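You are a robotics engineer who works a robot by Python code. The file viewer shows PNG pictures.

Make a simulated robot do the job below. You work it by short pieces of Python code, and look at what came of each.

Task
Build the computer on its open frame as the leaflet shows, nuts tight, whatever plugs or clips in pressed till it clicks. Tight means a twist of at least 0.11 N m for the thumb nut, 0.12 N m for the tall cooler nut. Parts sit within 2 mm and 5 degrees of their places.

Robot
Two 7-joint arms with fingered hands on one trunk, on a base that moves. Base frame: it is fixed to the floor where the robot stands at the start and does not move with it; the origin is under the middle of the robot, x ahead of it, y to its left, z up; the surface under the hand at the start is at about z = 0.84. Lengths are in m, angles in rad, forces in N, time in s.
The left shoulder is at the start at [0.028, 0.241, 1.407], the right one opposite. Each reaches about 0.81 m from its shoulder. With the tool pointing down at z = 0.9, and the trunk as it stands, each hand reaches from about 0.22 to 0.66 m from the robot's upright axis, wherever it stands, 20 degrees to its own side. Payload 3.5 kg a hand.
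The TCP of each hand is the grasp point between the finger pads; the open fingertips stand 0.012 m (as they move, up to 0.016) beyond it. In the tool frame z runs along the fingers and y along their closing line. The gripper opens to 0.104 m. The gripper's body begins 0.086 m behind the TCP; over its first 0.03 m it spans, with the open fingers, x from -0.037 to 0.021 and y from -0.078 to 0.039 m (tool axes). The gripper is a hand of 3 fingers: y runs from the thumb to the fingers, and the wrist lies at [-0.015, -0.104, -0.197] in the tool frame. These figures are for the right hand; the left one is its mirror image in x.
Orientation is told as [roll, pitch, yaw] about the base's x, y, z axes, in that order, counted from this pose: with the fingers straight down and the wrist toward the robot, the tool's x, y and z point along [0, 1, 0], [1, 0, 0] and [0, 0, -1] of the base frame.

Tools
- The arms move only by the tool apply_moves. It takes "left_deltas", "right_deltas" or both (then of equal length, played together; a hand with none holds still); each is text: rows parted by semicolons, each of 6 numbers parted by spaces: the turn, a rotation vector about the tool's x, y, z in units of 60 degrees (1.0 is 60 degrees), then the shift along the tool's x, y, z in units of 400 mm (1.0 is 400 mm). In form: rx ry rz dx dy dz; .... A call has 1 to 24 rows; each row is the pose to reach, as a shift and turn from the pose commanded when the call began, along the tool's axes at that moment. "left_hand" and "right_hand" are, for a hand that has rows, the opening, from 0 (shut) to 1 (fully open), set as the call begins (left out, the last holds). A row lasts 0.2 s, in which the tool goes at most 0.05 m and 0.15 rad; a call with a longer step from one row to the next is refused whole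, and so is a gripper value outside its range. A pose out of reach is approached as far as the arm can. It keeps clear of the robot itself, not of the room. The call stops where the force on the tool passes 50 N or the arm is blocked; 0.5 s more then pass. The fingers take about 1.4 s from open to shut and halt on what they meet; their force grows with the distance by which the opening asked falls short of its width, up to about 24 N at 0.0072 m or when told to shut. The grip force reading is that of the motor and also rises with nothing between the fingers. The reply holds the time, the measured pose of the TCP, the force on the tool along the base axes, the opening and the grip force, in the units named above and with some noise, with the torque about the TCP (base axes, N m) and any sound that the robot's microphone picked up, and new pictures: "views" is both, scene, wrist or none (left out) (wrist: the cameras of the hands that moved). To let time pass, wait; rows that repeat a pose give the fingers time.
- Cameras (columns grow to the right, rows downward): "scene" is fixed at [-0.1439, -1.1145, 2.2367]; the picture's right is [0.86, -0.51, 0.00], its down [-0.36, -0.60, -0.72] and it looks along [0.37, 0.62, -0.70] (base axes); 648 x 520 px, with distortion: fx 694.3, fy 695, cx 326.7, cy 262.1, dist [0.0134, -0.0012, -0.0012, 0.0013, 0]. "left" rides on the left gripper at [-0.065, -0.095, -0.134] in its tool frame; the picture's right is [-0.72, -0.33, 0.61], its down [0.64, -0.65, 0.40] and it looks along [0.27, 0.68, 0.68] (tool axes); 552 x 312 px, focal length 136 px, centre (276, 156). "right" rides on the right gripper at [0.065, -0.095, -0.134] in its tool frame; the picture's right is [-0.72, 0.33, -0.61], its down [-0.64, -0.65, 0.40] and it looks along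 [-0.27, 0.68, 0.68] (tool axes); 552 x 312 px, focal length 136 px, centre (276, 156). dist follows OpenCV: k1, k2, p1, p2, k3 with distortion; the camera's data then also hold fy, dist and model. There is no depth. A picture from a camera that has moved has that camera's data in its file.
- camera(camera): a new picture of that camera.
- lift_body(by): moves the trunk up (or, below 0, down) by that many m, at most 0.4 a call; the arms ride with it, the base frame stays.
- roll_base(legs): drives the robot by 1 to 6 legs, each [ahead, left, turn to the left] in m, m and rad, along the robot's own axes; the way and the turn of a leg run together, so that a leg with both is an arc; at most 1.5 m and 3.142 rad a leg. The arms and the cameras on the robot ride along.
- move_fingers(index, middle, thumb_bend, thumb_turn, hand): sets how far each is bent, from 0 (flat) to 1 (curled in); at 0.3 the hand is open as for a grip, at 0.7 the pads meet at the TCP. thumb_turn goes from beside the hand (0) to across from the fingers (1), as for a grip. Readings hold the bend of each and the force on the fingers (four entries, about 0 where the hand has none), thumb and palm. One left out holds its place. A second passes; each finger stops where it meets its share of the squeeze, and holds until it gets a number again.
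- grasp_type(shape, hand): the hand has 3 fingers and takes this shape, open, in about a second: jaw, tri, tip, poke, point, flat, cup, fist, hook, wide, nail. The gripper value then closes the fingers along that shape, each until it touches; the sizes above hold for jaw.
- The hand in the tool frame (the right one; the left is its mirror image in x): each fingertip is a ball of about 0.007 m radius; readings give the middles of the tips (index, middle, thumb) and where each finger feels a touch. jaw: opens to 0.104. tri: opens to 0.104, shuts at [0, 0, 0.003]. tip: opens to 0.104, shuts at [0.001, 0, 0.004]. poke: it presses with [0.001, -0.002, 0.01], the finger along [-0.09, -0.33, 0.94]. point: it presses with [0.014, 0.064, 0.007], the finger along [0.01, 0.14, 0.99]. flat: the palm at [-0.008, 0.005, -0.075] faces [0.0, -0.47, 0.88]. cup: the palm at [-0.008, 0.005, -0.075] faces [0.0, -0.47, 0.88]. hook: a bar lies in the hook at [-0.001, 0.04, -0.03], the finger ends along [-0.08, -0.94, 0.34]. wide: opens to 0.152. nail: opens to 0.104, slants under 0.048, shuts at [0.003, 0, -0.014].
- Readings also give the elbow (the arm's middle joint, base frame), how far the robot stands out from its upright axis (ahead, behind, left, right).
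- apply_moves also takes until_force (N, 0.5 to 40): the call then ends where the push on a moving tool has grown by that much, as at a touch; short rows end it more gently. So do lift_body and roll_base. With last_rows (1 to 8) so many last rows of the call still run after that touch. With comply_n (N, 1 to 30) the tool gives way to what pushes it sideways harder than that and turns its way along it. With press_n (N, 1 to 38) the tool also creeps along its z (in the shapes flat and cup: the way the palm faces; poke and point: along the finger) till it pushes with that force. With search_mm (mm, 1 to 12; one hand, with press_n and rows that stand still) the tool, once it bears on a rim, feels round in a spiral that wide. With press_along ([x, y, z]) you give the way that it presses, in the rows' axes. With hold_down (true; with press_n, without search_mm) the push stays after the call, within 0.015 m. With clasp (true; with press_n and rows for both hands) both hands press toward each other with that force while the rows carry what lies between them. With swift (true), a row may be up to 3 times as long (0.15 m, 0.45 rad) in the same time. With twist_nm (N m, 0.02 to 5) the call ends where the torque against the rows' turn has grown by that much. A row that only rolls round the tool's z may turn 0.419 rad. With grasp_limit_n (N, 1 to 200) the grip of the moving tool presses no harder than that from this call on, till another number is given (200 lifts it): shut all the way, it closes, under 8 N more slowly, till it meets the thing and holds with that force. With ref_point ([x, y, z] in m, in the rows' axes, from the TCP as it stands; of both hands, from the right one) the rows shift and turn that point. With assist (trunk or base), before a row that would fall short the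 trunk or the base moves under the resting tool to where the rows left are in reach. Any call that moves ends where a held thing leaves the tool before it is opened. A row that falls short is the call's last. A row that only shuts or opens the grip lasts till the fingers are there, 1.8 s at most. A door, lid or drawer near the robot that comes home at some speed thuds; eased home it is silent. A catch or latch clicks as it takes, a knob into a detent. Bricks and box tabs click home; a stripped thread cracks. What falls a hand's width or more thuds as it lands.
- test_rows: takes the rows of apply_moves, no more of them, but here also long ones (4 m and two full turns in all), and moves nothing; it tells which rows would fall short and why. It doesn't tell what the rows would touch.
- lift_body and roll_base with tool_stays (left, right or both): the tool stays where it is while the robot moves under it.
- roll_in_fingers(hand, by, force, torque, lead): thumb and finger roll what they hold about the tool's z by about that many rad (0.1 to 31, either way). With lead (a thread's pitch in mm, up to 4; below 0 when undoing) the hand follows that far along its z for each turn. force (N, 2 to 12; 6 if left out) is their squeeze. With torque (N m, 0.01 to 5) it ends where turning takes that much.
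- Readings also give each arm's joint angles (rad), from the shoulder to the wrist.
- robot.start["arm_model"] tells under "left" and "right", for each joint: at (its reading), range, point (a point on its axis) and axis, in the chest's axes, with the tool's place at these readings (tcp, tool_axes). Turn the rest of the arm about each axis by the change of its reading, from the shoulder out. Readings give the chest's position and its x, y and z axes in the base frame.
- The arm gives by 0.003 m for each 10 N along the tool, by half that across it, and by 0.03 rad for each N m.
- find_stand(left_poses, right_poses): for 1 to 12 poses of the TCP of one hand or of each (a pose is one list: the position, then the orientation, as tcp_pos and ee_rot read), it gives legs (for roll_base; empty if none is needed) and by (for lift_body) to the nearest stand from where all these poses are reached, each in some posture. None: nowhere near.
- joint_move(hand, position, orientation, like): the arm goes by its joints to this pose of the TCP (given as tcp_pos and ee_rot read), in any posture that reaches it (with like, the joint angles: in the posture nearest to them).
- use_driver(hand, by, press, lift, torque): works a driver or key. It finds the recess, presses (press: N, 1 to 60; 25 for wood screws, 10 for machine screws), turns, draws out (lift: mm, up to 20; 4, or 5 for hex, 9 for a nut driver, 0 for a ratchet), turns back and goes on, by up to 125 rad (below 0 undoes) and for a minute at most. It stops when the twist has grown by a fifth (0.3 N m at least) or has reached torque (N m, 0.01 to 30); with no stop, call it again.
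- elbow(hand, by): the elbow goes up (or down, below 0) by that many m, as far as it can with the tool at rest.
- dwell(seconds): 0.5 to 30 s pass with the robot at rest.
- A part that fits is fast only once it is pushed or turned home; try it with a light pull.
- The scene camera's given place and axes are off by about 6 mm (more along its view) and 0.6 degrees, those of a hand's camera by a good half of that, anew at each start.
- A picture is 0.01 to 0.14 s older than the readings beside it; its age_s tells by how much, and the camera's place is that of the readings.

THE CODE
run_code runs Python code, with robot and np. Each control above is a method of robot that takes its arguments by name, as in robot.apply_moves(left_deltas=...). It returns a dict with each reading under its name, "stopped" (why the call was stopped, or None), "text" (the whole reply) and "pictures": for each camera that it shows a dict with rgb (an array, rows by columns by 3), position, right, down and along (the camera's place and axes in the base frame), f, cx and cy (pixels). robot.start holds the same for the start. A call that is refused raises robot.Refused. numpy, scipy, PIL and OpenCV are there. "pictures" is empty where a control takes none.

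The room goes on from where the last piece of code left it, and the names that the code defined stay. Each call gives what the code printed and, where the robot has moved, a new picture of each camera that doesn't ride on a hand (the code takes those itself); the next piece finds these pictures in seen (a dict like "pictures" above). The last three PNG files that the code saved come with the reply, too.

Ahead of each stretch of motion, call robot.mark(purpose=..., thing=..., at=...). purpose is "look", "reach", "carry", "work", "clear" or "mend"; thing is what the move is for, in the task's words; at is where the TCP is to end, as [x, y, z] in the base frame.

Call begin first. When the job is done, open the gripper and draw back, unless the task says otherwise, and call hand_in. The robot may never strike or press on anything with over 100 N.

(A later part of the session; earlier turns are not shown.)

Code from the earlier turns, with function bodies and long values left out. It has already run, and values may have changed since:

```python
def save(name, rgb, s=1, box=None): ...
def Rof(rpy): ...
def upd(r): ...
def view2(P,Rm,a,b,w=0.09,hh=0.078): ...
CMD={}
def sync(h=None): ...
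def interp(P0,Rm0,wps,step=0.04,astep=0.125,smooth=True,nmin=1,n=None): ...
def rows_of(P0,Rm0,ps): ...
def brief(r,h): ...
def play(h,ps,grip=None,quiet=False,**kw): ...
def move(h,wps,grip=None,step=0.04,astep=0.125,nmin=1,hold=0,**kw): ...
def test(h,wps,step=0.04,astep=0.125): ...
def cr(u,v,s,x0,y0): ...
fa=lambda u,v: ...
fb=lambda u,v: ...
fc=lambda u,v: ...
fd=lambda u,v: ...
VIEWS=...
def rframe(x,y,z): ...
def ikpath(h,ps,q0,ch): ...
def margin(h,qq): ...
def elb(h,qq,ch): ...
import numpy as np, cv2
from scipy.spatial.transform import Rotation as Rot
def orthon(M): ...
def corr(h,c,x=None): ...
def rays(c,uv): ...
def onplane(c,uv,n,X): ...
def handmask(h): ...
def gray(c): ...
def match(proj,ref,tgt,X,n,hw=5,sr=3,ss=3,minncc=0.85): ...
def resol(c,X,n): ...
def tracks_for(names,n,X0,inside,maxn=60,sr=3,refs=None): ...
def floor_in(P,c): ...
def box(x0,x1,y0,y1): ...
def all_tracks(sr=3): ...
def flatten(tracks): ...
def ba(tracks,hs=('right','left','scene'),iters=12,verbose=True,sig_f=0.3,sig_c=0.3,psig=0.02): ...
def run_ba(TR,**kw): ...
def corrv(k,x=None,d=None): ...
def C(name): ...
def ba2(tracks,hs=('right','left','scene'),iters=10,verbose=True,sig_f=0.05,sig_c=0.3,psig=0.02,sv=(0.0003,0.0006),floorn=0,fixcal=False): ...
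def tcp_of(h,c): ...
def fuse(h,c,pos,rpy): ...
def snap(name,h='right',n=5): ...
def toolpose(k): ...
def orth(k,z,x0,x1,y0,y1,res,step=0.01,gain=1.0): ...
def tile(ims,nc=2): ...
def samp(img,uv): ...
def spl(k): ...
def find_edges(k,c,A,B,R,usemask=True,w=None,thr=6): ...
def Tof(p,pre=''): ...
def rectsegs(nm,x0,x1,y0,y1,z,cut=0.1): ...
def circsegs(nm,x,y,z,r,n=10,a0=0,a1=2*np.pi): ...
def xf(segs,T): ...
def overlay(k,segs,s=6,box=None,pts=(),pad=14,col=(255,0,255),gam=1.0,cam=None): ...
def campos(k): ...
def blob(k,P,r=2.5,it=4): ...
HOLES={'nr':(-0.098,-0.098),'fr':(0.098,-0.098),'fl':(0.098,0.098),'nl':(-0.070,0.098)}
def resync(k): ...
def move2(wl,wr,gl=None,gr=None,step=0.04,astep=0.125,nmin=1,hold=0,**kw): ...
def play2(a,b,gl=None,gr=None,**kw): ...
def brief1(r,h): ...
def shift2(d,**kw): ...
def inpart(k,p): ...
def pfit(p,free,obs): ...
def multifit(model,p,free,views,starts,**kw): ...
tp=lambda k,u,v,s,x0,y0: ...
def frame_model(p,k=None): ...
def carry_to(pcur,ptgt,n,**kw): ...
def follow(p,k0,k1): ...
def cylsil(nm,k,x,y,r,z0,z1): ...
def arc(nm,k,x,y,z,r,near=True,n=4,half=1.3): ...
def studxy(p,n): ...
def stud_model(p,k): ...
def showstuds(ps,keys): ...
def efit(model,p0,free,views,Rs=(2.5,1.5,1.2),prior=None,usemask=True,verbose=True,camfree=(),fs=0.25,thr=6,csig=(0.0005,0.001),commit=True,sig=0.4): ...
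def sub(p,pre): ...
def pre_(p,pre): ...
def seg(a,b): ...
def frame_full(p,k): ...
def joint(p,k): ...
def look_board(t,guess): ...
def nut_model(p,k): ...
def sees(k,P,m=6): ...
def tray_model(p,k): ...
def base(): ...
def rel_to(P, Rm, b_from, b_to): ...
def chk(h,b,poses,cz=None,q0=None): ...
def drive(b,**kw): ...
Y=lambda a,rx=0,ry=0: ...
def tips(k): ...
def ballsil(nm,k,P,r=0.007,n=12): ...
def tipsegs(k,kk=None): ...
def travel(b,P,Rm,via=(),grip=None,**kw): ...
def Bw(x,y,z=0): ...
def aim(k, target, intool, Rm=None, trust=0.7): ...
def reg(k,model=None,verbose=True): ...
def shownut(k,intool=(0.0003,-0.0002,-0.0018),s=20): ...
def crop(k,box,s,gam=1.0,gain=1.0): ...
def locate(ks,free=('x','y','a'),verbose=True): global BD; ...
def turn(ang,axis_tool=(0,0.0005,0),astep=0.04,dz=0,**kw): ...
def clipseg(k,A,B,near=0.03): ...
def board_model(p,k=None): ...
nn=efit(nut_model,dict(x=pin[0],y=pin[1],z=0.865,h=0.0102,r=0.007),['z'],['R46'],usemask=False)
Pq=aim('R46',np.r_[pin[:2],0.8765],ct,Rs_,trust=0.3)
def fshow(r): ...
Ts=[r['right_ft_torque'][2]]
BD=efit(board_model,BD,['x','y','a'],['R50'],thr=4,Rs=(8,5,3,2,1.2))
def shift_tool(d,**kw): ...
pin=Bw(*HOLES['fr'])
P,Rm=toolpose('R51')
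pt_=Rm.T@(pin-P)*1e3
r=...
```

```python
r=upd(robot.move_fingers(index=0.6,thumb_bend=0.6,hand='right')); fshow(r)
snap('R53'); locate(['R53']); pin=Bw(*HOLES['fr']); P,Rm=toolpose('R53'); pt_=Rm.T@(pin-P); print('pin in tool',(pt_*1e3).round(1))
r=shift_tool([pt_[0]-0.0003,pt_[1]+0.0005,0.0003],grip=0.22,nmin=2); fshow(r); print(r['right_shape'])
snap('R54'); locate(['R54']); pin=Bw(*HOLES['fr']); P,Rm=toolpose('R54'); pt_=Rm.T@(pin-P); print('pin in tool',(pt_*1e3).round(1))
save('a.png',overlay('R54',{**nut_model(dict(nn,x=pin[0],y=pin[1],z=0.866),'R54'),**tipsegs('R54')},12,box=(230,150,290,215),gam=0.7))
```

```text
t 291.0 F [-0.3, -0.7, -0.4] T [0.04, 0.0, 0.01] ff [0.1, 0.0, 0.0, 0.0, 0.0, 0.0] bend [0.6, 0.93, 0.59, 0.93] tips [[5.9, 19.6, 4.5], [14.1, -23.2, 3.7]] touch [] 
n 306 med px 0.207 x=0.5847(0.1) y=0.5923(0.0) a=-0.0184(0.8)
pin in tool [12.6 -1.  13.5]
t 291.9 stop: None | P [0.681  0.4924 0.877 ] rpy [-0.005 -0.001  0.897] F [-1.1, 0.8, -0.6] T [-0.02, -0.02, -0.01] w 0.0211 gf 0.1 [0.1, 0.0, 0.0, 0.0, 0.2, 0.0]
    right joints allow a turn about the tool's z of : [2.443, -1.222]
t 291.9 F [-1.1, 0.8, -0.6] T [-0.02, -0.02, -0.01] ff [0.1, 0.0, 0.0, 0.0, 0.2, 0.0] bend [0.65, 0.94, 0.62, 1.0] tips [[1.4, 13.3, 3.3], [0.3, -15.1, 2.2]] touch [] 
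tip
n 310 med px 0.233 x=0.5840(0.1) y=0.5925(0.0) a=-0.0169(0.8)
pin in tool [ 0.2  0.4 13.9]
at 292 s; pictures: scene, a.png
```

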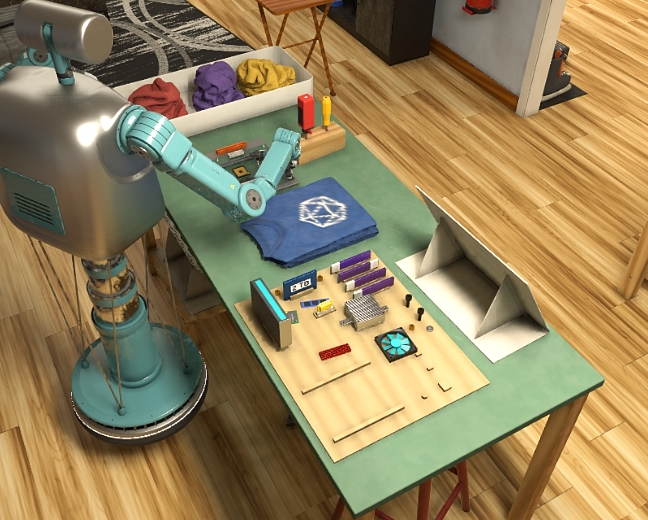

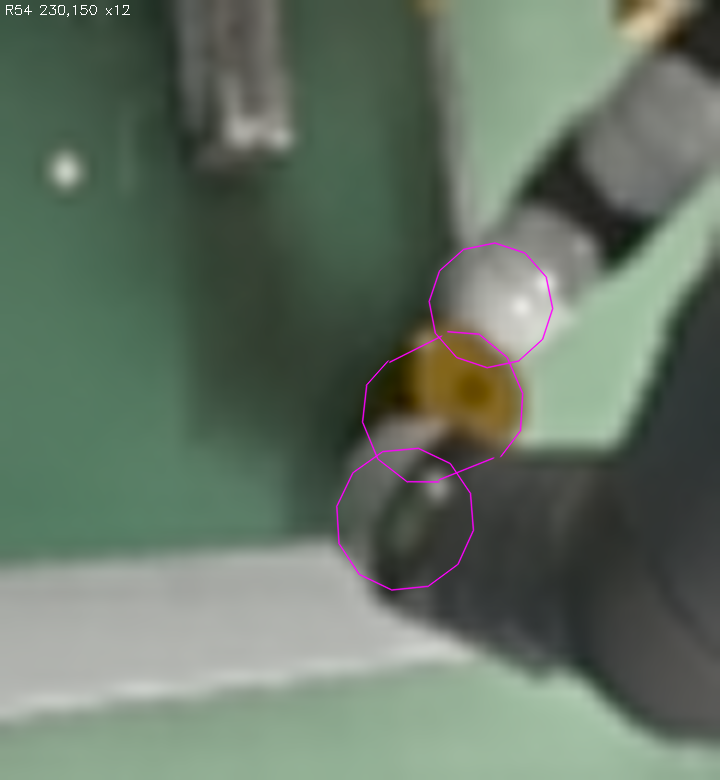

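```python
import inspect
r=robot.dwell(seconds=0.5); upd(r)
print(r['text'])
snap('R55')
crop('R55',(200,120,340,230),6)
```

```text
time: 292.4
left_tcp_pos: [0.1999, 0.9034, 1.049]
left_ee_rot: [0.002, 0.003, -0.171]
left_wrist_force: [0.4, 0.0, 0.6]
left_mean force: [-0.02, -0.13, 0.04]
left_ft_torque: [-0.01, -0.01, -0.02]
left_gripper_width: 0.0205
left_finger_force: 0.0
left_shape: jaw
left_bend: [0.62, 0.62, 0.62, 1.0]
left_finger forces: [0.0, 0.1, 0.1, 0.0, 0.0, 0.0]
left_fingertips: [[-0.0057, 0.018, 0.0041], [0.0118, 0.0177, 0.0039], [0.0004, -0.0178, 0.0035]]
left_joint angles: [0.101, 0.764, 0.244, 2.449, 1.196, -1.676, -0.082]
left_elbow: [-0.1133, 0.9207, 1.0694]
right_tcp_pos: [0.6809, 0.4929, 0.8771]
right_ee_rot: [-0.003, 0.001, 0.897]
right_wrist_force: [0.6, 0.3, 0.5]
right_mean force: [-0.15, -0.3, -0.48]
right_ft_torque: [0.03, 0.02, -0.02]
right_gripper_width: 0.0224
right_finger_force: 0.1
right_shape: tip
right_bend: [0.6, 0.93, 0.61, 1.0]
right_finger forces: [0.0, 0.1, 0.0, 0.0, 0.0, 0.0]
right_fingertips: [[0.0006, 0.0187, 0.0036], [-0.0096, -0.0046, -0.0471], [-0.0002, -0.0203, 0.0032]]
right_joint angles: [0.449, 0.595, -0.255, 1.487, 0.773, -1.094, -0.209]
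right_elbow: [0.4031, 0.2306, 1.0505]
trunk travel left (down, up): [-0.375, 0.379]
robot x, y, heading: [0.0551, 0.4904, 0.545]
stands out: [0.583, 0.24, 0.53, 0.473]
chest position: [0.0761, 0.5062, 1.2802]
chest axes: [[0.8518, 0.5184, -0.0755], [-0.5199, 0.8542, 0.0], [0.0645, 0.0393, 0.9971]]
at 292 s; pictures: scene
```

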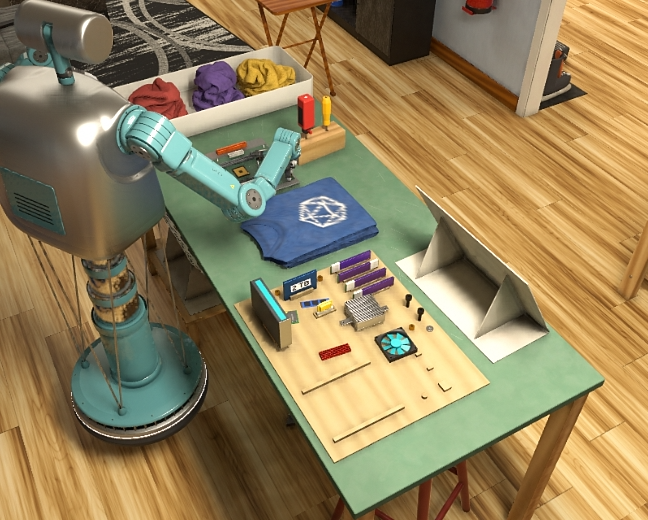

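```python
save('a.png',crop('R55',(200,120,340,230),6)); save('b.png',VIEWS['R55'][1]['rgb'],2)
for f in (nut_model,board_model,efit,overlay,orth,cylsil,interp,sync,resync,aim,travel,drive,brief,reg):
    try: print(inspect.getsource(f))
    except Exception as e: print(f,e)
print(CMD['right'], BD)
```

```text
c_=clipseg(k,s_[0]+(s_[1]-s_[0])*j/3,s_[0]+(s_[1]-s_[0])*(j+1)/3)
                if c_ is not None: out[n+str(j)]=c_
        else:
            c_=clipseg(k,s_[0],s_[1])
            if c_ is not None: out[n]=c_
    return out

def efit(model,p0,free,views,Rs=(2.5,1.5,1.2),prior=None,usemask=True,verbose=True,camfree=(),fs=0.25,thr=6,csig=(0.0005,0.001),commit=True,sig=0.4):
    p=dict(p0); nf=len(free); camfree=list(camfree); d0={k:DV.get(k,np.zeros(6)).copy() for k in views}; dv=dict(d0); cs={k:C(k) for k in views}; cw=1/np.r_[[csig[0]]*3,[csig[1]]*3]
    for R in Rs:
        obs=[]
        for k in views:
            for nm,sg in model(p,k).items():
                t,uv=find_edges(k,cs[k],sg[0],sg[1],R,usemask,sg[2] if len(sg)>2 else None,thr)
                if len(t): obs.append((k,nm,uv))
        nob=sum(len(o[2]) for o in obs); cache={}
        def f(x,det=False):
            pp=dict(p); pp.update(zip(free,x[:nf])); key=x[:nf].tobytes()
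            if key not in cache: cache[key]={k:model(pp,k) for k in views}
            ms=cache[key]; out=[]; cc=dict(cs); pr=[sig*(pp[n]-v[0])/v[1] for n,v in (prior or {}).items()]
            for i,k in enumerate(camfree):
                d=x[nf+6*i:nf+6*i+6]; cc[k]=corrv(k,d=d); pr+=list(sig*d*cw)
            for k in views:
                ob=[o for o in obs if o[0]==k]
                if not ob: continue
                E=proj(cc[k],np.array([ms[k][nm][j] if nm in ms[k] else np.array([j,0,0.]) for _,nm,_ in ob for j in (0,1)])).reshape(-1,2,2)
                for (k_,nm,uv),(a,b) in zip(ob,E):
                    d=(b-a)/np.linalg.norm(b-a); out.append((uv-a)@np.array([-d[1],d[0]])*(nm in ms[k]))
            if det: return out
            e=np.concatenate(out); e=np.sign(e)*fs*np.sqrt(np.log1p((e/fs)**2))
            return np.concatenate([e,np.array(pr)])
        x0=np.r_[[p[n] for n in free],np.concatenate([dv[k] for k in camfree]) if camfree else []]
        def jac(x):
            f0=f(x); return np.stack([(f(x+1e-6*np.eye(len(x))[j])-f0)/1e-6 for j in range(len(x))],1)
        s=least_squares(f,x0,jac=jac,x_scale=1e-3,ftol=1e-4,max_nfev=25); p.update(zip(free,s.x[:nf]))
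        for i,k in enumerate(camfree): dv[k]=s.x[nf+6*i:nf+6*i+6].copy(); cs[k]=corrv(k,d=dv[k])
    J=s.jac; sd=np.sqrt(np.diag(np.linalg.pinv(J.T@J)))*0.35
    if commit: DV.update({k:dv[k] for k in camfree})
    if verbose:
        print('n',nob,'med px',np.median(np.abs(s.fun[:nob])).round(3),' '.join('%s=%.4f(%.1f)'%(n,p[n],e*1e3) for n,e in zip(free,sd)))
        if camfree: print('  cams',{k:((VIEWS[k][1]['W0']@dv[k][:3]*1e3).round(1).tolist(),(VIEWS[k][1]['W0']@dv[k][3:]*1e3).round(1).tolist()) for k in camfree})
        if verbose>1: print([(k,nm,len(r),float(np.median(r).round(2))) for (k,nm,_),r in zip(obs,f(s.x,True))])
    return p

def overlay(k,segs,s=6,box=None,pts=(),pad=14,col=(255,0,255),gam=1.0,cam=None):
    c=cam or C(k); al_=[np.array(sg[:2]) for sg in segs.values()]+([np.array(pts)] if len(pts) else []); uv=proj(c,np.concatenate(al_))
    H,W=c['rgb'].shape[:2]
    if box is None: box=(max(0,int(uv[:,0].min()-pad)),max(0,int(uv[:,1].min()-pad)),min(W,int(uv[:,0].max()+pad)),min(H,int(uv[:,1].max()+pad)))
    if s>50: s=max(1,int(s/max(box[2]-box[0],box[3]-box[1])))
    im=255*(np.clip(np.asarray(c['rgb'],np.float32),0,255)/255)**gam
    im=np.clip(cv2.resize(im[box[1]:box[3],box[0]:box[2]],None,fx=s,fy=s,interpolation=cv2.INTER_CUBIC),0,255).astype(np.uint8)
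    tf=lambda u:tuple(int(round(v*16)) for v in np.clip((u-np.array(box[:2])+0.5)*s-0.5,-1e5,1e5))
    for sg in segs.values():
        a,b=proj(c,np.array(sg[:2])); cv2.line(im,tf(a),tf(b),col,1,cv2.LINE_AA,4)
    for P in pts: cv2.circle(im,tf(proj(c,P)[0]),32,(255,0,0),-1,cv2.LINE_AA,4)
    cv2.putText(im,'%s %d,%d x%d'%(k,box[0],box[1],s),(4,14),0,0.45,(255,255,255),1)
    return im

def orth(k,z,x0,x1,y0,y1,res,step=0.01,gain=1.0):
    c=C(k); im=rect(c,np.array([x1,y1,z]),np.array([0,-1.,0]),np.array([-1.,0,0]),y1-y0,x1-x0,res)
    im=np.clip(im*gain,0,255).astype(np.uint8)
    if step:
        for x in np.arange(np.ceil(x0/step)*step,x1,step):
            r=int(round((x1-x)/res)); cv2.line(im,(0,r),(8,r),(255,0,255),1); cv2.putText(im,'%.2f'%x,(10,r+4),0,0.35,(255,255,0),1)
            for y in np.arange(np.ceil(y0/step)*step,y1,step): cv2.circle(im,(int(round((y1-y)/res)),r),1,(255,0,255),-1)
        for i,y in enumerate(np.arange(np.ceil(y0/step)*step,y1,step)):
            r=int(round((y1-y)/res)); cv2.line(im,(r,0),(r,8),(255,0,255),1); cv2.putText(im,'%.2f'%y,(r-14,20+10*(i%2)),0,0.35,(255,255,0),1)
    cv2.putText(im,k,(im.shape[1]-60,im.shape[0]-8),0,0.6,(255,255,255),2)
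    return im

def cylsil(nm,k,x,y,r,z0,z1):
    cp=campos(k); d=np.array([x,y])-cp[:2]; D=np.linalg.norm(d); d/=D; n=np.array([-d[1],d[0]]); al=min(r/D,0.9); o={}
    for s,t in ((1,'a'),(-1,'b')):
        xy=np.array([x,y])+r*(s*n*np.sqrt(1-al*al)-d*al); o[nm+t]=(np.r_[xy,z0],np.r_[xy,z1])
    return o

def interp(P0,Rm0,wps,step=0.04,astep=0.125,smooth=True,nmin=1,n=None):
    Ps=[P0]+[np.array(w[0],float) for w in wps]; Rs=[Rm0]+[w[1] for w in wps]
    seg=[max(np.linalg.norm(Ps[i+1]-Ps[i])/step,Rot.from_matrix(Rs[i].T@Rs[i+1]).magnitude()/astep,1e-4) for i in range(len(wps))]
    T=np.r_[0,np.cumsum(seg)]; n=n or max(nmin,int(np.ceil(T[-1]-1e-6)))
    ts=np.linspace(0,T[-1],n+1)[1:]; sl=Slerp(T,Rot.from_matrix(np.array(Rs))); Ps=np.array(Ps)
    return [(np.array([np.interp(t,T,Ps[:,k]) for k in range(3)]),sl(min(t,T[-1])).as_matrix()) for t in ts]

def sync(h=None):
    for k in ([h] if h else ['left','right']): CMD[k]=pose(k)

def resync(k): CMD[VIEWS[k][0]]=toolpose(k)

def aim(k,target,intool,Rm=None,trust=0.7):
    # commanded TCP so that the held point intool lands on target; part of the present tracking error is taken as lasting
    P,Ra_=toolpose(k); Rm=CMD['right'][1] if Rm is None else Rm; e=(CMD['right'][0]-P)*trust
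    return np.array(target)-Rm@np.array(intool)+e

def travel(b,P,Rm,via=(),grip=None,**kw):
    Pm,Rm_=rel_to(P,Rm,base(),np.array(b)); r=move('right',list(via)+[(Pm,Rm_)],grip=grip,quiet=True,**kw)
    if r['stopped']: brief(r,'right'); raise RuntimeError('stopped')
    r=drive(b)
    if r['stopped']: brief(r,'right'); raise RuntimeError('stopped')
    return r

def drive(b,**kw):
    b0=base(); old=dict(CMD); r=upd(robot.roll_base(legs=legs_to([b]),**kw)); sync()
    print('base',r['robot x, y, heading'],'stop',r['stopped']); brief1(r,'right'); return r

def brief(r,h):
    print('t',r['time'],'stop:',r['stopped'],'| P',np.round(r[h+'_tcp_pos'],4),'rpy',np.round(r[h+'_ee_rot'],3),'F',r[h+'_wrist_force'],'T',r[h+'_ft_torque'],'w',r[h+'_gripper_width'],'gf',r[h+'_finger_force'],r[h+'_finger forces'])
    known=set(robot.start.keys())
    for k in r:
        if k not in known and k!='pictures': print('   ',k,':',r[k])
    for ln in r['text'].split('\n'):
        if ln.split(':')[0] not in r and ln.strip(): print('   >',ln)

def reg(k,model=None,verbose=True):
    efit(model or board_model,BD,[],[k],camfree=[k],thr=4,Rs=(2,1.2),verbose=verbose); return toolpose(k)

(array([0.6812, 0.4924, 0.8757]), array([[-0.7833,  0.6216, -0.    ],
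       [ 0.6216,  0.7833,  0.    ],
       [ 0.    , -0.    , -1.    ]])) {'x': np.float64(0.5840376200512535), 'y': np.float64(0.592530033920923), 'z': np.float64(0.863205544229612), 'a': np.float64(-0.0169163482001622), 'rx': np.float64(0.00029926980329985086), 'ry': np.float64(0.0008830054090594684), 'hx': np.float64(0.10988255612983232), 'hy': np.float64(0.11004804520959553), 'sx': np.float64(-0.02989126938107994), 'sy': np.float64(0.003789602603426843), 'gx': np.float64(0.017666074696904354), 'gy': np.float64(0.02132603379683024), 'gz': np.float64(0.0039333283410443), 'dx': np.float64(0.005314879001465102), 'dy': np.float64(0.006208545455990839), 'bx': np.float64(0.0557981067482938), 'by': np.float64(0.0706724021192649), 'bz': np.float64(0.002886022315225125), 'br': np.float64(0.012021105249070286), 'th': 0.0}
at 292 s; pictures: a.png, b.png
```

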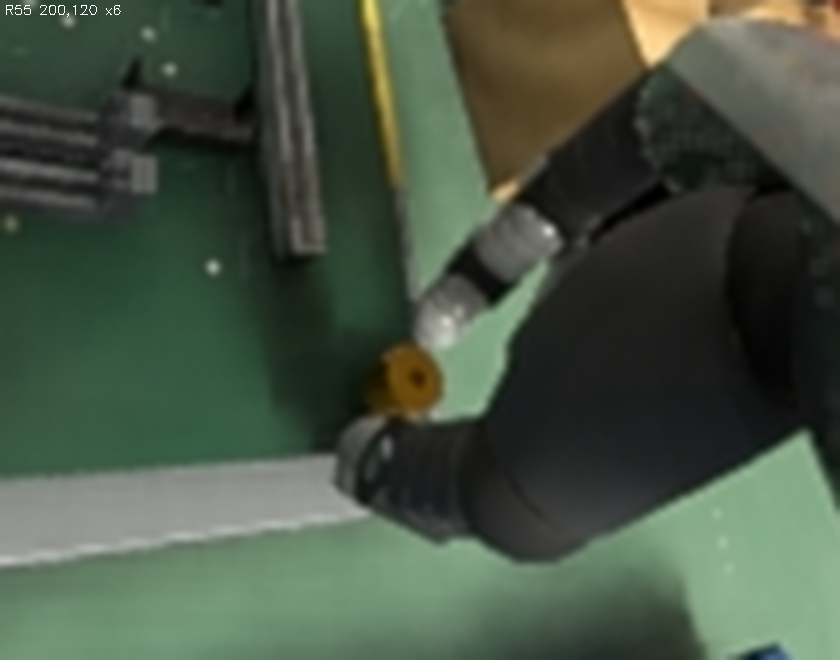

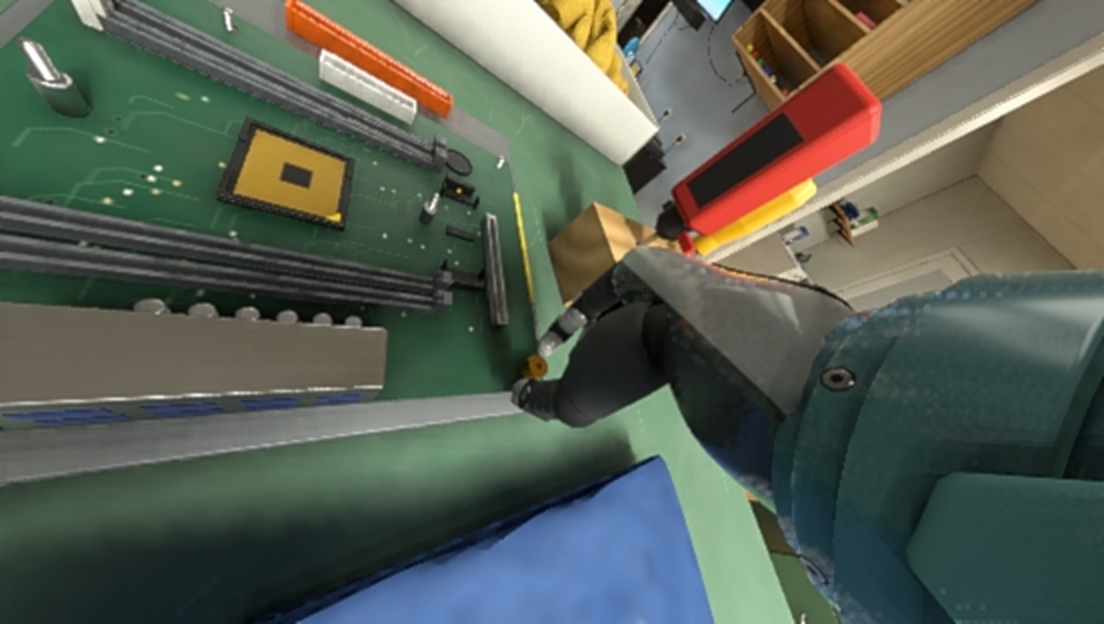

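```python
r=robot.camera(camera='scene'); print([k for k in r.keys()]); print(r['text'][:400])
print(HOLES)
```

```text
['stopped', 'text', 'taken', 'pictures']
taken
{'nr': (-0.098, -0.098), 'fr': (0.098, -0.098), 'fl': (0.098, 0.098), 'nl': (-0.07, 0.098)}
at 292 s; pictures: none, as the robot has not moved
```

```python
locate(['R55'])
P,Rm=toolpose('R55'); pin=Bw(*HOLES['fr'],0.008); print('pin',pin,'in tool',(Rm.T@(pin-P)*1e3).round(1))
def tq(r,pin):
    F=np.array(r['right_wrist_force']); T=np.array(r['right_ft_torque']); P=np.array(r['right_tcp_pos'])
    return T[2]-np.cross(pin-P,F)[2]
def tshow(r,pin):
    Rm=Rof(r['right_ee_rot']); F=np.array(r.get('right_mean force',r['right_wrist_force']))
    print('t',r['time'],'Ft',(Rm.T@F).round(1),'Tz %.3f'%tq(r,pin),'ff',r['right_finger forces'],'bend',r['right_bend'],'tips',(np.array(r['right_fingertips'])[[0,2]]*1e3).round(1).tolist(),'pin',(Rm.T@(pin-np.array(r['right_tcp_pos']))*1e3).round(1),r['stopped'] or '')
robot.mark(purpose='work',thing='thumb nut',at=[float(v) for v in CMD['right'][0]])
r=move('right',[CMD['right']],grip=0,hold=3,quiet=True); tshow(r,pin)
r=upd(robot.move_fingers(thumb_turn=0.96,hand='right')); tshow(r,pin)
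snap('R56'); save('a.png',crop('R56',(230,150,310,210),10))
```

```text
n 310 med px 0.233 x=0.5840(0.1) y=0.5925(0.0) a=-0.0171(0.8)
pin [0.6804 0.4929 0.8711] in tool [-0.3  0.1  6. ]
t 294.3 Ft [-0.3  0.6 -0.1] Tz -0.019 ff [14.5, 0.0, 0.0, 0.0, 14.2, 0.1] bend [0.66, 1.0, 0.66, 1.0] tips [[1.0, 10.4, 4.5], [1.0, -13.5, 3.3]] pin [ 0.6 -0.5  5.6] 
t 295.3 Ft [3.5 2.9 1.3] Tz -0.037 ff [0.0, 0.0, 0.0, 0.0, 0.0, 0.0] bend [0.72, 1.0, 0.74, 0.96] tips [[1.9, 2.0, 1.9], [12.0, 2.0, -1.9]] pin [-1.5 -2.2  4.9]
at 295 s; pictures: scene, a.png
```

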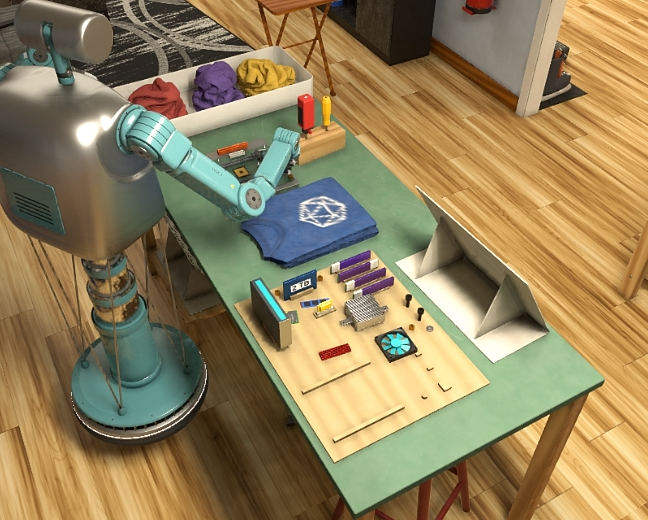

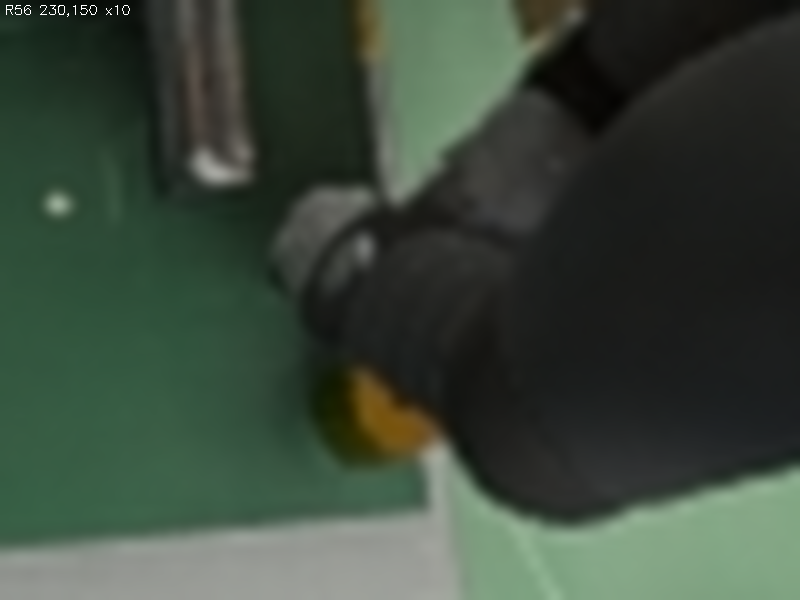

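```python
old=dict(BD); locate(['R56'])
P,Rm=toolpose('R56'); pin=Bw(*HOLES['fr'],0.008); print('pin',pin,'in tool',(Rm.T@(pin-P)*1e3).round(1),P)
r=upd(robot.dwell(seconds=0.5)); tshow(r,pin); fshow(r)
snap('R57'); locate(['R57']);P,Rm=toolpose('R57'); pin=Bw(*HOLES['fr'],0.008); print('pin',pin,'in tool',(Rm.T@(pin-P)*1e3).round(1),P)
save('a.png',overlay('R57',board_model(BD,'R57'),3,box=(0,0,330,250),pts=[pin]))
```

```text
n 287 med px 0.247 x=0.5855(0.0) y=0.5914(0.0) a=-0.0459(1.0)
pin [0.6789 0.489  0.8711] in tool [-3.2 -6.7  5.3] [0.6805 0.4962 0.8764]
t 295.8 Ft [4.7 4.9 1.7] Tz -0.015 ff [0.1, 0.0, 0.1, 0.0, 0.0, 0.0] bend [0.72, 1.0, 0.74, 0.96] tips [[1.9, 2.0, 1.9], [12.0, 2.0, -1.9]] pin [-2.6 -6.1  4.9] 
t 295.8 F [-0.5, 6.8, -2.3] T [0.04, -0.01, -0.03] ff [0.1, 0.0, 0.1, 0.0, 0.0, 0.0] bend [0.72, 1.0, 0.74, 0.96] tips [[1.9, 2.0, 1.9], [12.0, 2.0, -1.9]] touch [] 
n 281 med px 0.249 x=0.5855(0.0) y=0.5915(0.0) a=-0.0450(1.0)
pin [0.679  0.4892 0.8711] in tool [-3.1 -6.3  5.3] [0.6805 0.4961 0.8764]
at 296 s; pictures: scene, a.png
```

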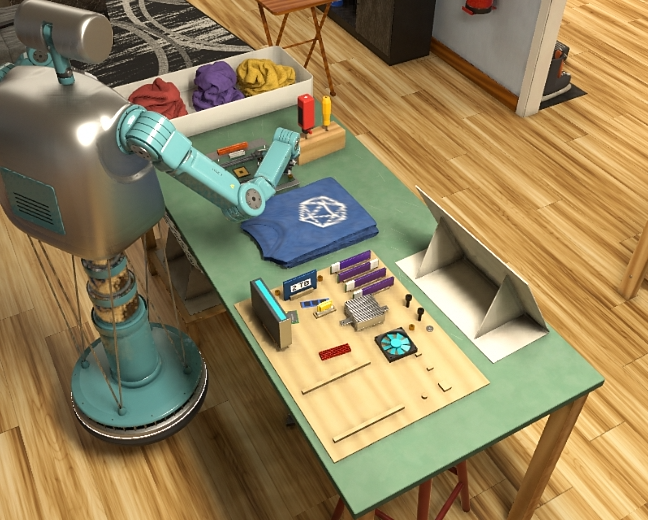

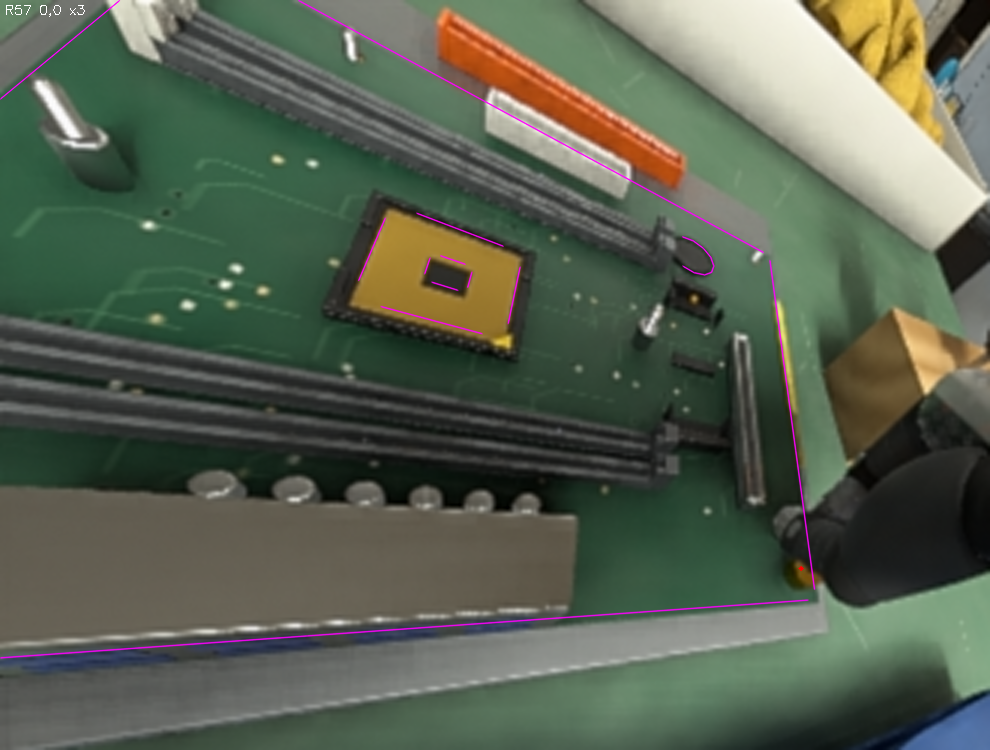

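```python
P,Rm=CMD['right']
robot.mark(purpose='mend',thing='thumb nut',at=[float(v) for v in P+[0,0.004,0.012]])
r=move('right',[(P+Rm@np.array([0.003,0.003,0]),Rm),(P+Rm@np.array([0.003,0.003,-0.011]),Rm)],step=0.004,quiet=True); tshow(r,pin)
import linecache
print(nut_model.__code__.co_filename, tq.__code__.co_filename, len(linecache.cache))
```

```text
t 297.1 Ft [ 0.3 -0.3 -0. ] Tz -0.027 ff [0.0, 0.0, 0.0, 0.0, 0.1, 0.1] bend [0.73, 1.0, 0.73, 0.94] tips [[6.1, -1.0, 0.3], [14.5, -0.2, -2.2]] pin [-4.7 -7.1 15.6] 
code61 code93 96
at 297 s; pictures: scene
```

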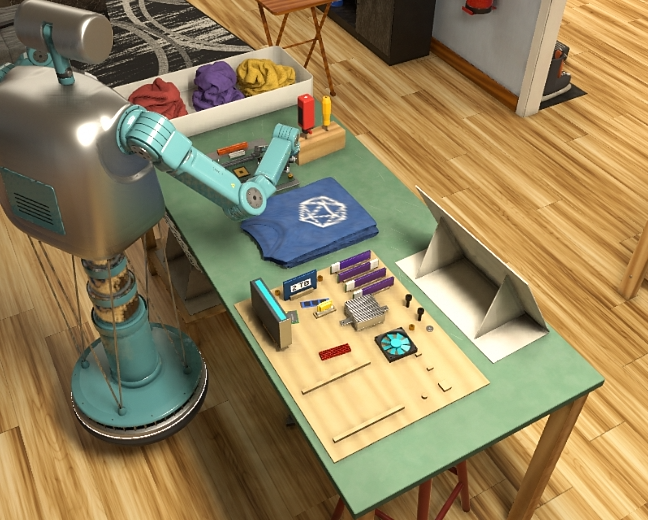

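```python
def RT(psi,al): return Y(psi)@Rot.from_euler('y',al).as_matrix()
CT=np.array([0.0005,-0.0005,0.0025])
pin=Bw(*HOLES['fr'],0.0098); print(pin)
for psi in (0.6,0.9,1.1):
    Rt=RT(psi,np.radians(50)); Pt=pin-Rt@CT
    print(psi,Rt[:,2].round(2),'wrist',(Pt+Rt@np.array([-0.015,-0.104,-0.197])).round(3)); test('right',[(Pt+[0,0,0.015],Rt),(Pt,Rt),(Pt,RT(psi-0.6,np.radians(50)))])
```

```text
[0.679  0.4892 0.8729]
0.6 [-0.43  0.63 -0.64] wrist [0.686 0.296 0.989]
0.9 [-0.6   0.48 -0.64] wrist [0.742 0.307 0.989]
1.1 [-0.68  0.35 -0.64] wrist [0.777 0.323 0.989]
at 297 s; pictures: scene
```

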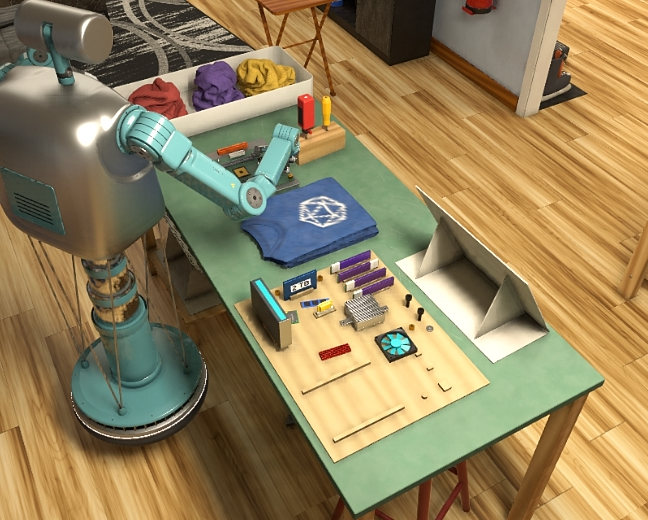

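```python
for psi in (0.6,0.9):
    Rt=RT(psi,np.radians(50)); Pt=pin-Rt@CT
    print(psi,test('right',[(Pt+[0,0,0.015],Rt),(Pt,Rt),(Pt,RT(psi-0.6,np.radians(50)))]))
```

```text
0.6 every row is in reach
right fingertips at the last pose, as now bent (base frame): [[0.68, 0.492, 0.879], [0.678, 0.439, 0.905], [0.681, 0.496, 0.887]]
0.9 right hand would fall short: row 8 (row 8: the arm is stretched; short by 0.014 m and 0.052 rad; another posture of the arm reaches the last pose; with assist the robot looks for a place from which the rows are in reach)
right fingertips at the last pose, as now bent (base frame): [[0.679, 0.492, 0.879], [0.693, 0.441, 0.905], [0.678, 0.497, 0.887]]
at 297 s; pictures: scene
```

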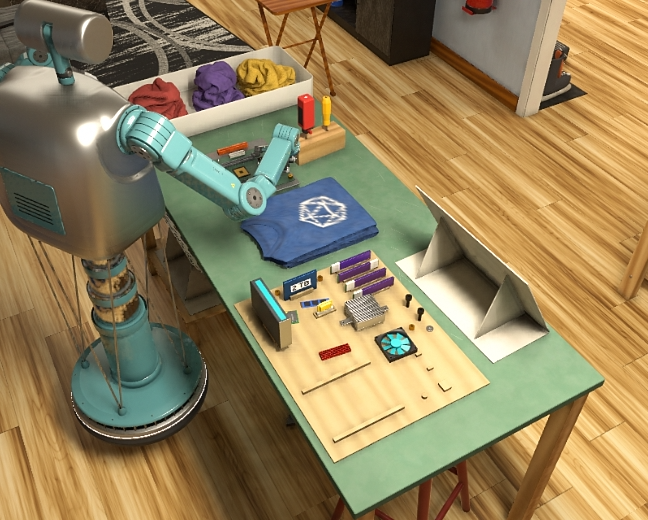

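```python
AL=np.radians(50); Rt=RT(0.45,AL); Pt=pin-Rt@CT
robot.mark(purpose='reach',thing='thumb nut',at=[float(v) for v in Pt])
r=move('right',[(Pt+[0,0,0.017],Rt)],grip=0.22,astep=0.14); print(r['right_fingertips'],r['right_shape'])
snap('R58'); locate(['R58']); P,Rm=toolpose('R58'); pin=Bw(*HOLES['fr'],0.0098); print('pin',pin,'P',P,'cmd',CMD['right'][0],'rpy err',Rot.from_matrix(Rm@Rt.T).as_rotvec().round(3))
save('a.png',overlay('R58',board_model(BD,'R58'),2,box=(0,0,552,312),pts=[pin])); save('b.png',crop('R58',(220,140,320,215),8))
```

```text
t 298.8 stop: None | P [0.68   0.4877 0.8903] rpy [0.877 0.004 0.45 ] F [-0.1, -0.6, 0.1] T [0.0, 0.01, -0.02] w 0.0225 gf 0.1 [0.0, 0.1, 0.0, 0.0, 0.0, 0.0]
    right joints allow a turn about the tool's z of : [2.094, -0.524]
[[0.0, 0.0186, 0.0038], [-0.008, -0.0049, -0.0478], [0.0, -0.0202, 0.0031]] tip
n 234 med px 0.175 x=0.5862(0.1) y=0.5904(0.1) a=-0.0401(1.4)
pin [0.6802 0.4885 0.8729] P [0.6804 0.4874 0.8915] cmd [0.6804 0.4874 0.8911] rpy err [0.002 0.004 0.   ]
at 299 s; pictures: scene, a.png, b.png
```

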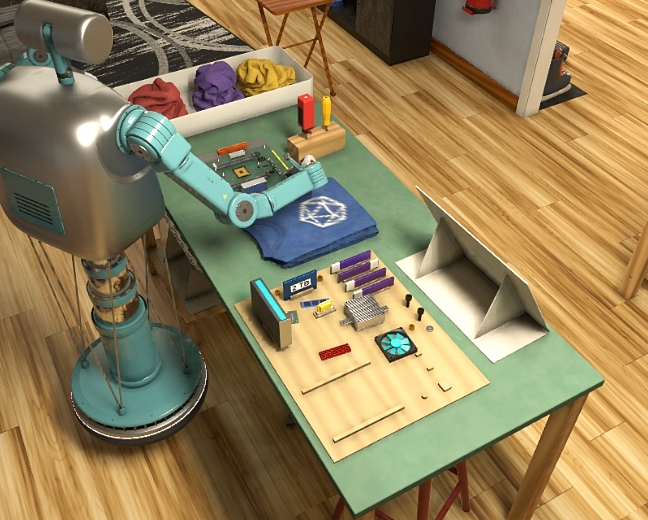

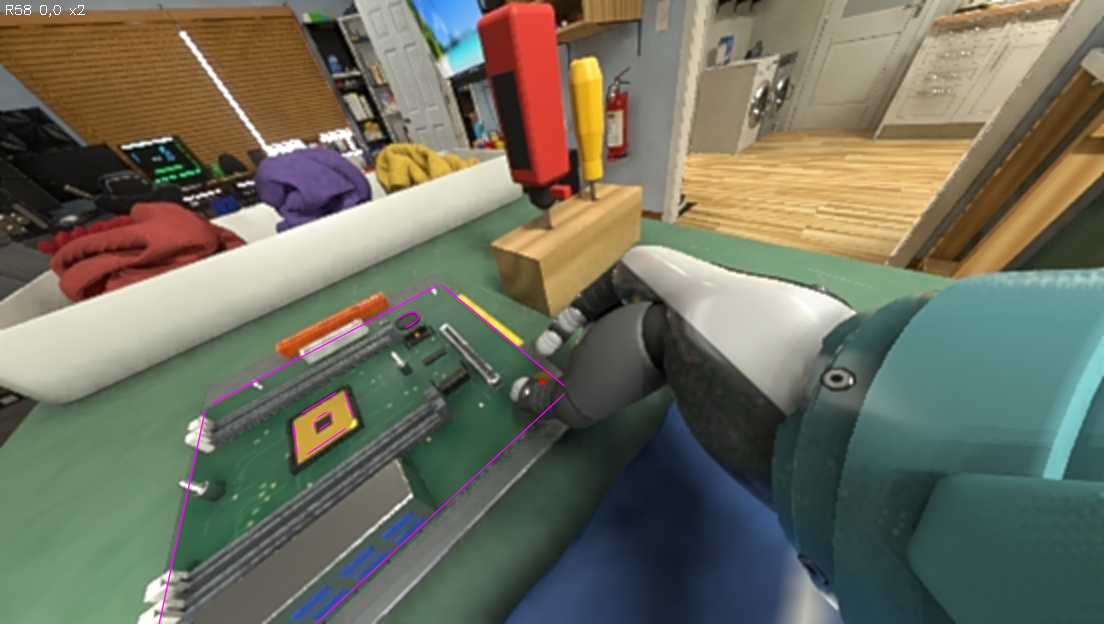

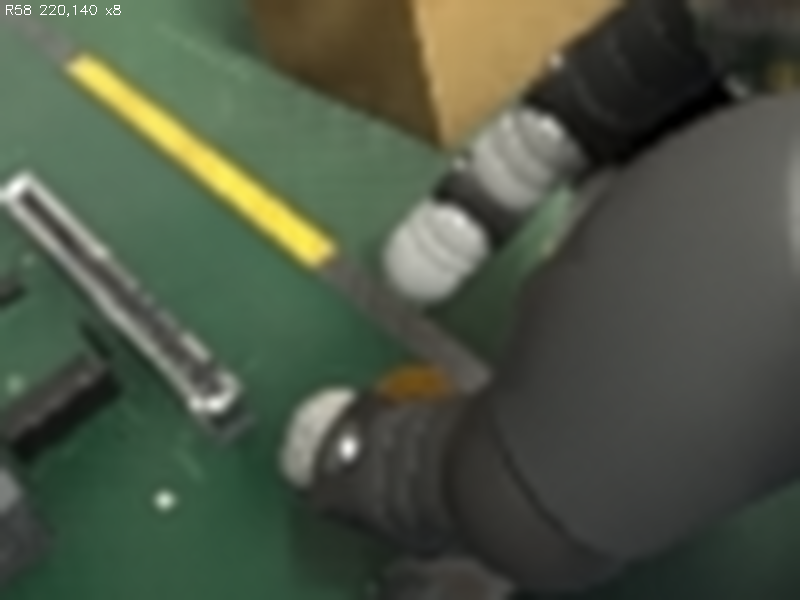

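```python
pin=np.array([0.6798,0.4887,0.8729]); Pt=pin-Rt@CT
r=move('right',[(Pt,Rt)],step=0.006,until_force=3,quiet=True); tshow(r,pin)
if not r['stopped']:
    r=move('right',[CMD['right']],grip=0,hold=3,quiet=True); tshow(r,pin); fshow(r)
snap('R59'); locate(['R59']); P,Rm=toolpose('R59'); print('pin in tool',(Rm.T@(Bw(*HOLES['fr'],0.0098)-P)*1e3).round(1))
save('b.png',crop('R59',(220,140,320,215),8))
```

```text
t 300.0 Ft [ 0.9  0.  -0.6] Tz -0.020 ff [0.0, 0.0, 0.0, 0.1, 0.3, 0.0] bend [0.6, 0.93, 0.61, 1.0] tips [[0.0, 18.6, 3.8], [0.0, -18.3, 3.2]] pin [0.9 0.2 2. ] 
t 302.1 Ft [1.9 0.1 1.5] Tz -0.124 ff [22.1, 0.0, 0.0, 0.0, 21.3, 0.0] bend [0.69, 1.0, 0.66, 1.0] tips [[1.4, 8.3, 4.2], [2.1, -10.5, 2.4]] pin [ 0.2  0.8 -1.3] 
t 302.1 F [-3.1, 5.1, 0.0] T [0.02, -0.05, -0.12] ff [22.1, 0.0, 0.0, 0.0, 21.3, 0.0] bend [0.69, 1.0, 0.66, 1.0] tips [[1.4, 8.3, 4.2], [2.1, -10.5, 2.4]] touch [[-0.1, 5.3, 2.7], None, [0.2, -8.7, -0.5]] 
n 225 med px 0.191 x=0.5852(0.1) y=0.5907(0.1) a=-0.0341(1.8)
pin in tool [-0.5  1.  -0.2]
at 302 s; pictures: scene, b.png
```

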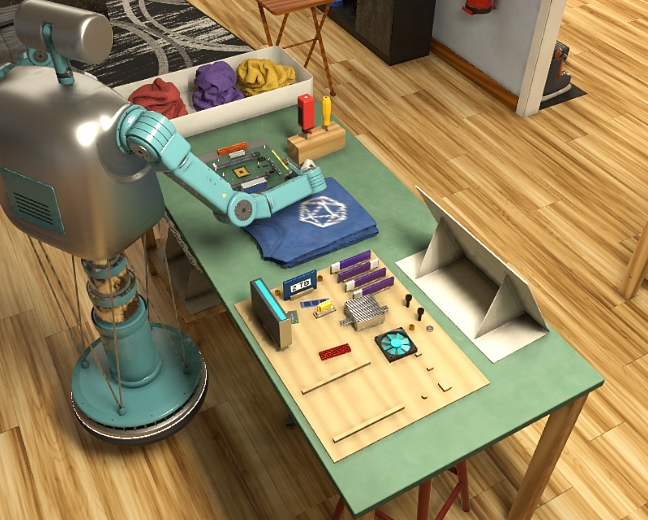

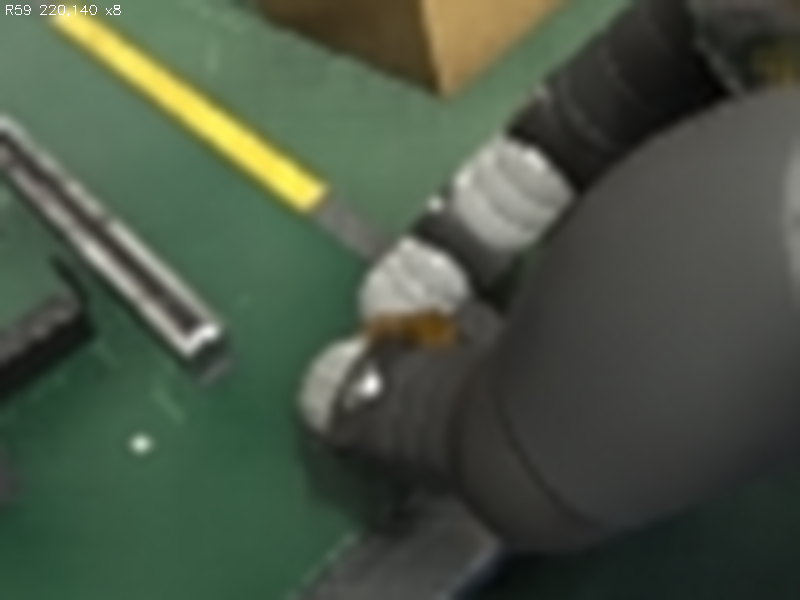

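```python
def twist(ang,c_,shift=(0,0,0),astep=0.04,h='right',**kw):
    P,Rm=CMD[h]; n=max(1,int(np.ceil(abs(ang)/astep))); ps=[]
    for i in range(1,n+1):
        D=Rot.from_euler('z',ang*i/n).as_matrix(); ps.append((c_+D@(P-c_)+np.array(shift)*min(1,2*i/n),D@Rm))
    return play(h,ps,quiet=True,**kw)
robot.mark(purpose='work',thing='thumb nut',at=[float(v) for v in CMD['right'][0]])
pin=Bw(*HOLES['fr'],0.0098)
r=twist(-0.32,CMD['right'][0],shift=(-0.0012,0.002,0),twist_nm=0.28); tshow(r,pin); fshow(r); print(r['right_ee_rot'])
r=upd(robot.dwell(seconds=0.5)); tshow(r,pin)
```

```text
t 304.1 Ft [ 9.7 -3.3  5.5] Tz -0.076 ff [0.0, 0.0, 0.0, 0.0, 0.0, 0.1] bend [0.74, 1.0, 0.68, 1.0] tips [[3.4, -3.3, -1.4], [-1.2, -7.1, 0.9]] pin [-5.9  2.3 -2.1] 
t 304.1 F [-4.7, 9.9, 4.0] T [-0.03, 0.05, -0.07] ff [0.0, 0.0, 0.0, 0.0, 0.0, 0.1] bend [0.74, 1.0, 0.68, 1.0] tips [[3.4, -3.3, -1.4], [-1.2, -7.1, 0.9]] touch [] 
[0.878, 0.003, 0.135]
t 304.6 Ft [ 7.7 -4.3  2.1] Tz -0.018 ff [0.0, 0.0, 0.0, 0.0, 0.1, 0.0] bend [0.73, 0.94, 0.69, 1.0] tips [[2.6, -1.7, 0.9], [-1.2, -10.2, 2.9]] pin [-4.6  2.3  0.1]
at 305 s; pictures: scene
```

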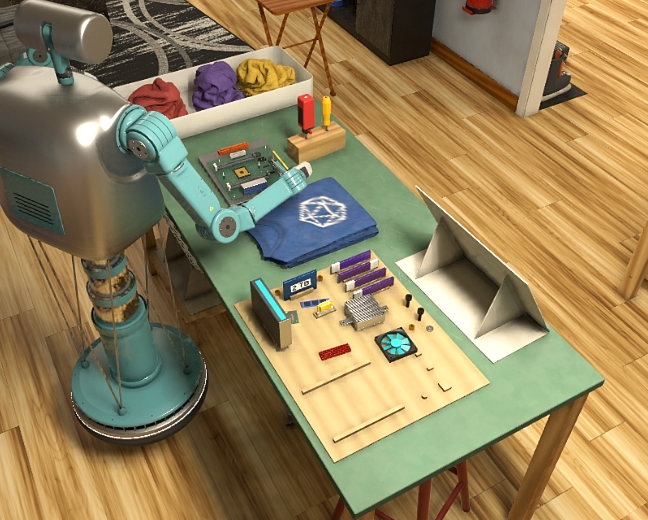

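```python
snap('R60'); locate(['R60']); P,Rm=toolpose('R60'); pin=Bw(*HOLES['fr'],0.0098); print('pin',pin,'in tool',(Rm.T@(pin-P)*1e3).round(1),'P',P,'cmd',CMD['right'][0])
save('b.png',crop('R60',(220,140,320,215),8))
P,Rm=CMD['right']
robot.mark(purpose='mend',thing='thumb nut',at=[float(v) for v in P+[-0.003,0.006,0.016]])
r=move('right',[(P+[-0.002,0.005,0.004],Rm),(P+[-0.002,0.005,0.016],Rm)],step=0.006,quiet=True); tshow(r,pin)
snap('R61'); locate(['R61']); save('a.png',crop('R61',(220,140,320,215),8))
```

```text
n 238 med px 0.207 x=0.5853(0.1) y=0.5875(0.1) a=-0.0401(1.1)
pin [0.6793 0.4856 0.8729] in tool [-7.   1.9 -3.1] P [0.6765 0.4921 0.8763] cmd [0.68   0.4889 0.8741]
t 305.8 Ft [ 2.5 -0.9 -0.4] Tz 0.037 ff [0.1, 0.0, 0.0, 0.0, 0.1, 0.0] bend [0.73, 1.0, 0.7, 1.0] tips [[3.4, -3.2, 1.2], [-5.4, -6.1, 1.3]] pin [-15.    2.8  -1.9] stopped in row 4 (right hand): the held thing left the tool; the commanded pose is now the measured one
n 252 med px 0.286 x=0.5858(0.1) y=0.5875(0.1) a=-0.0337(1.2)
at 306 s; pictures: scene, b.png, a.png
```

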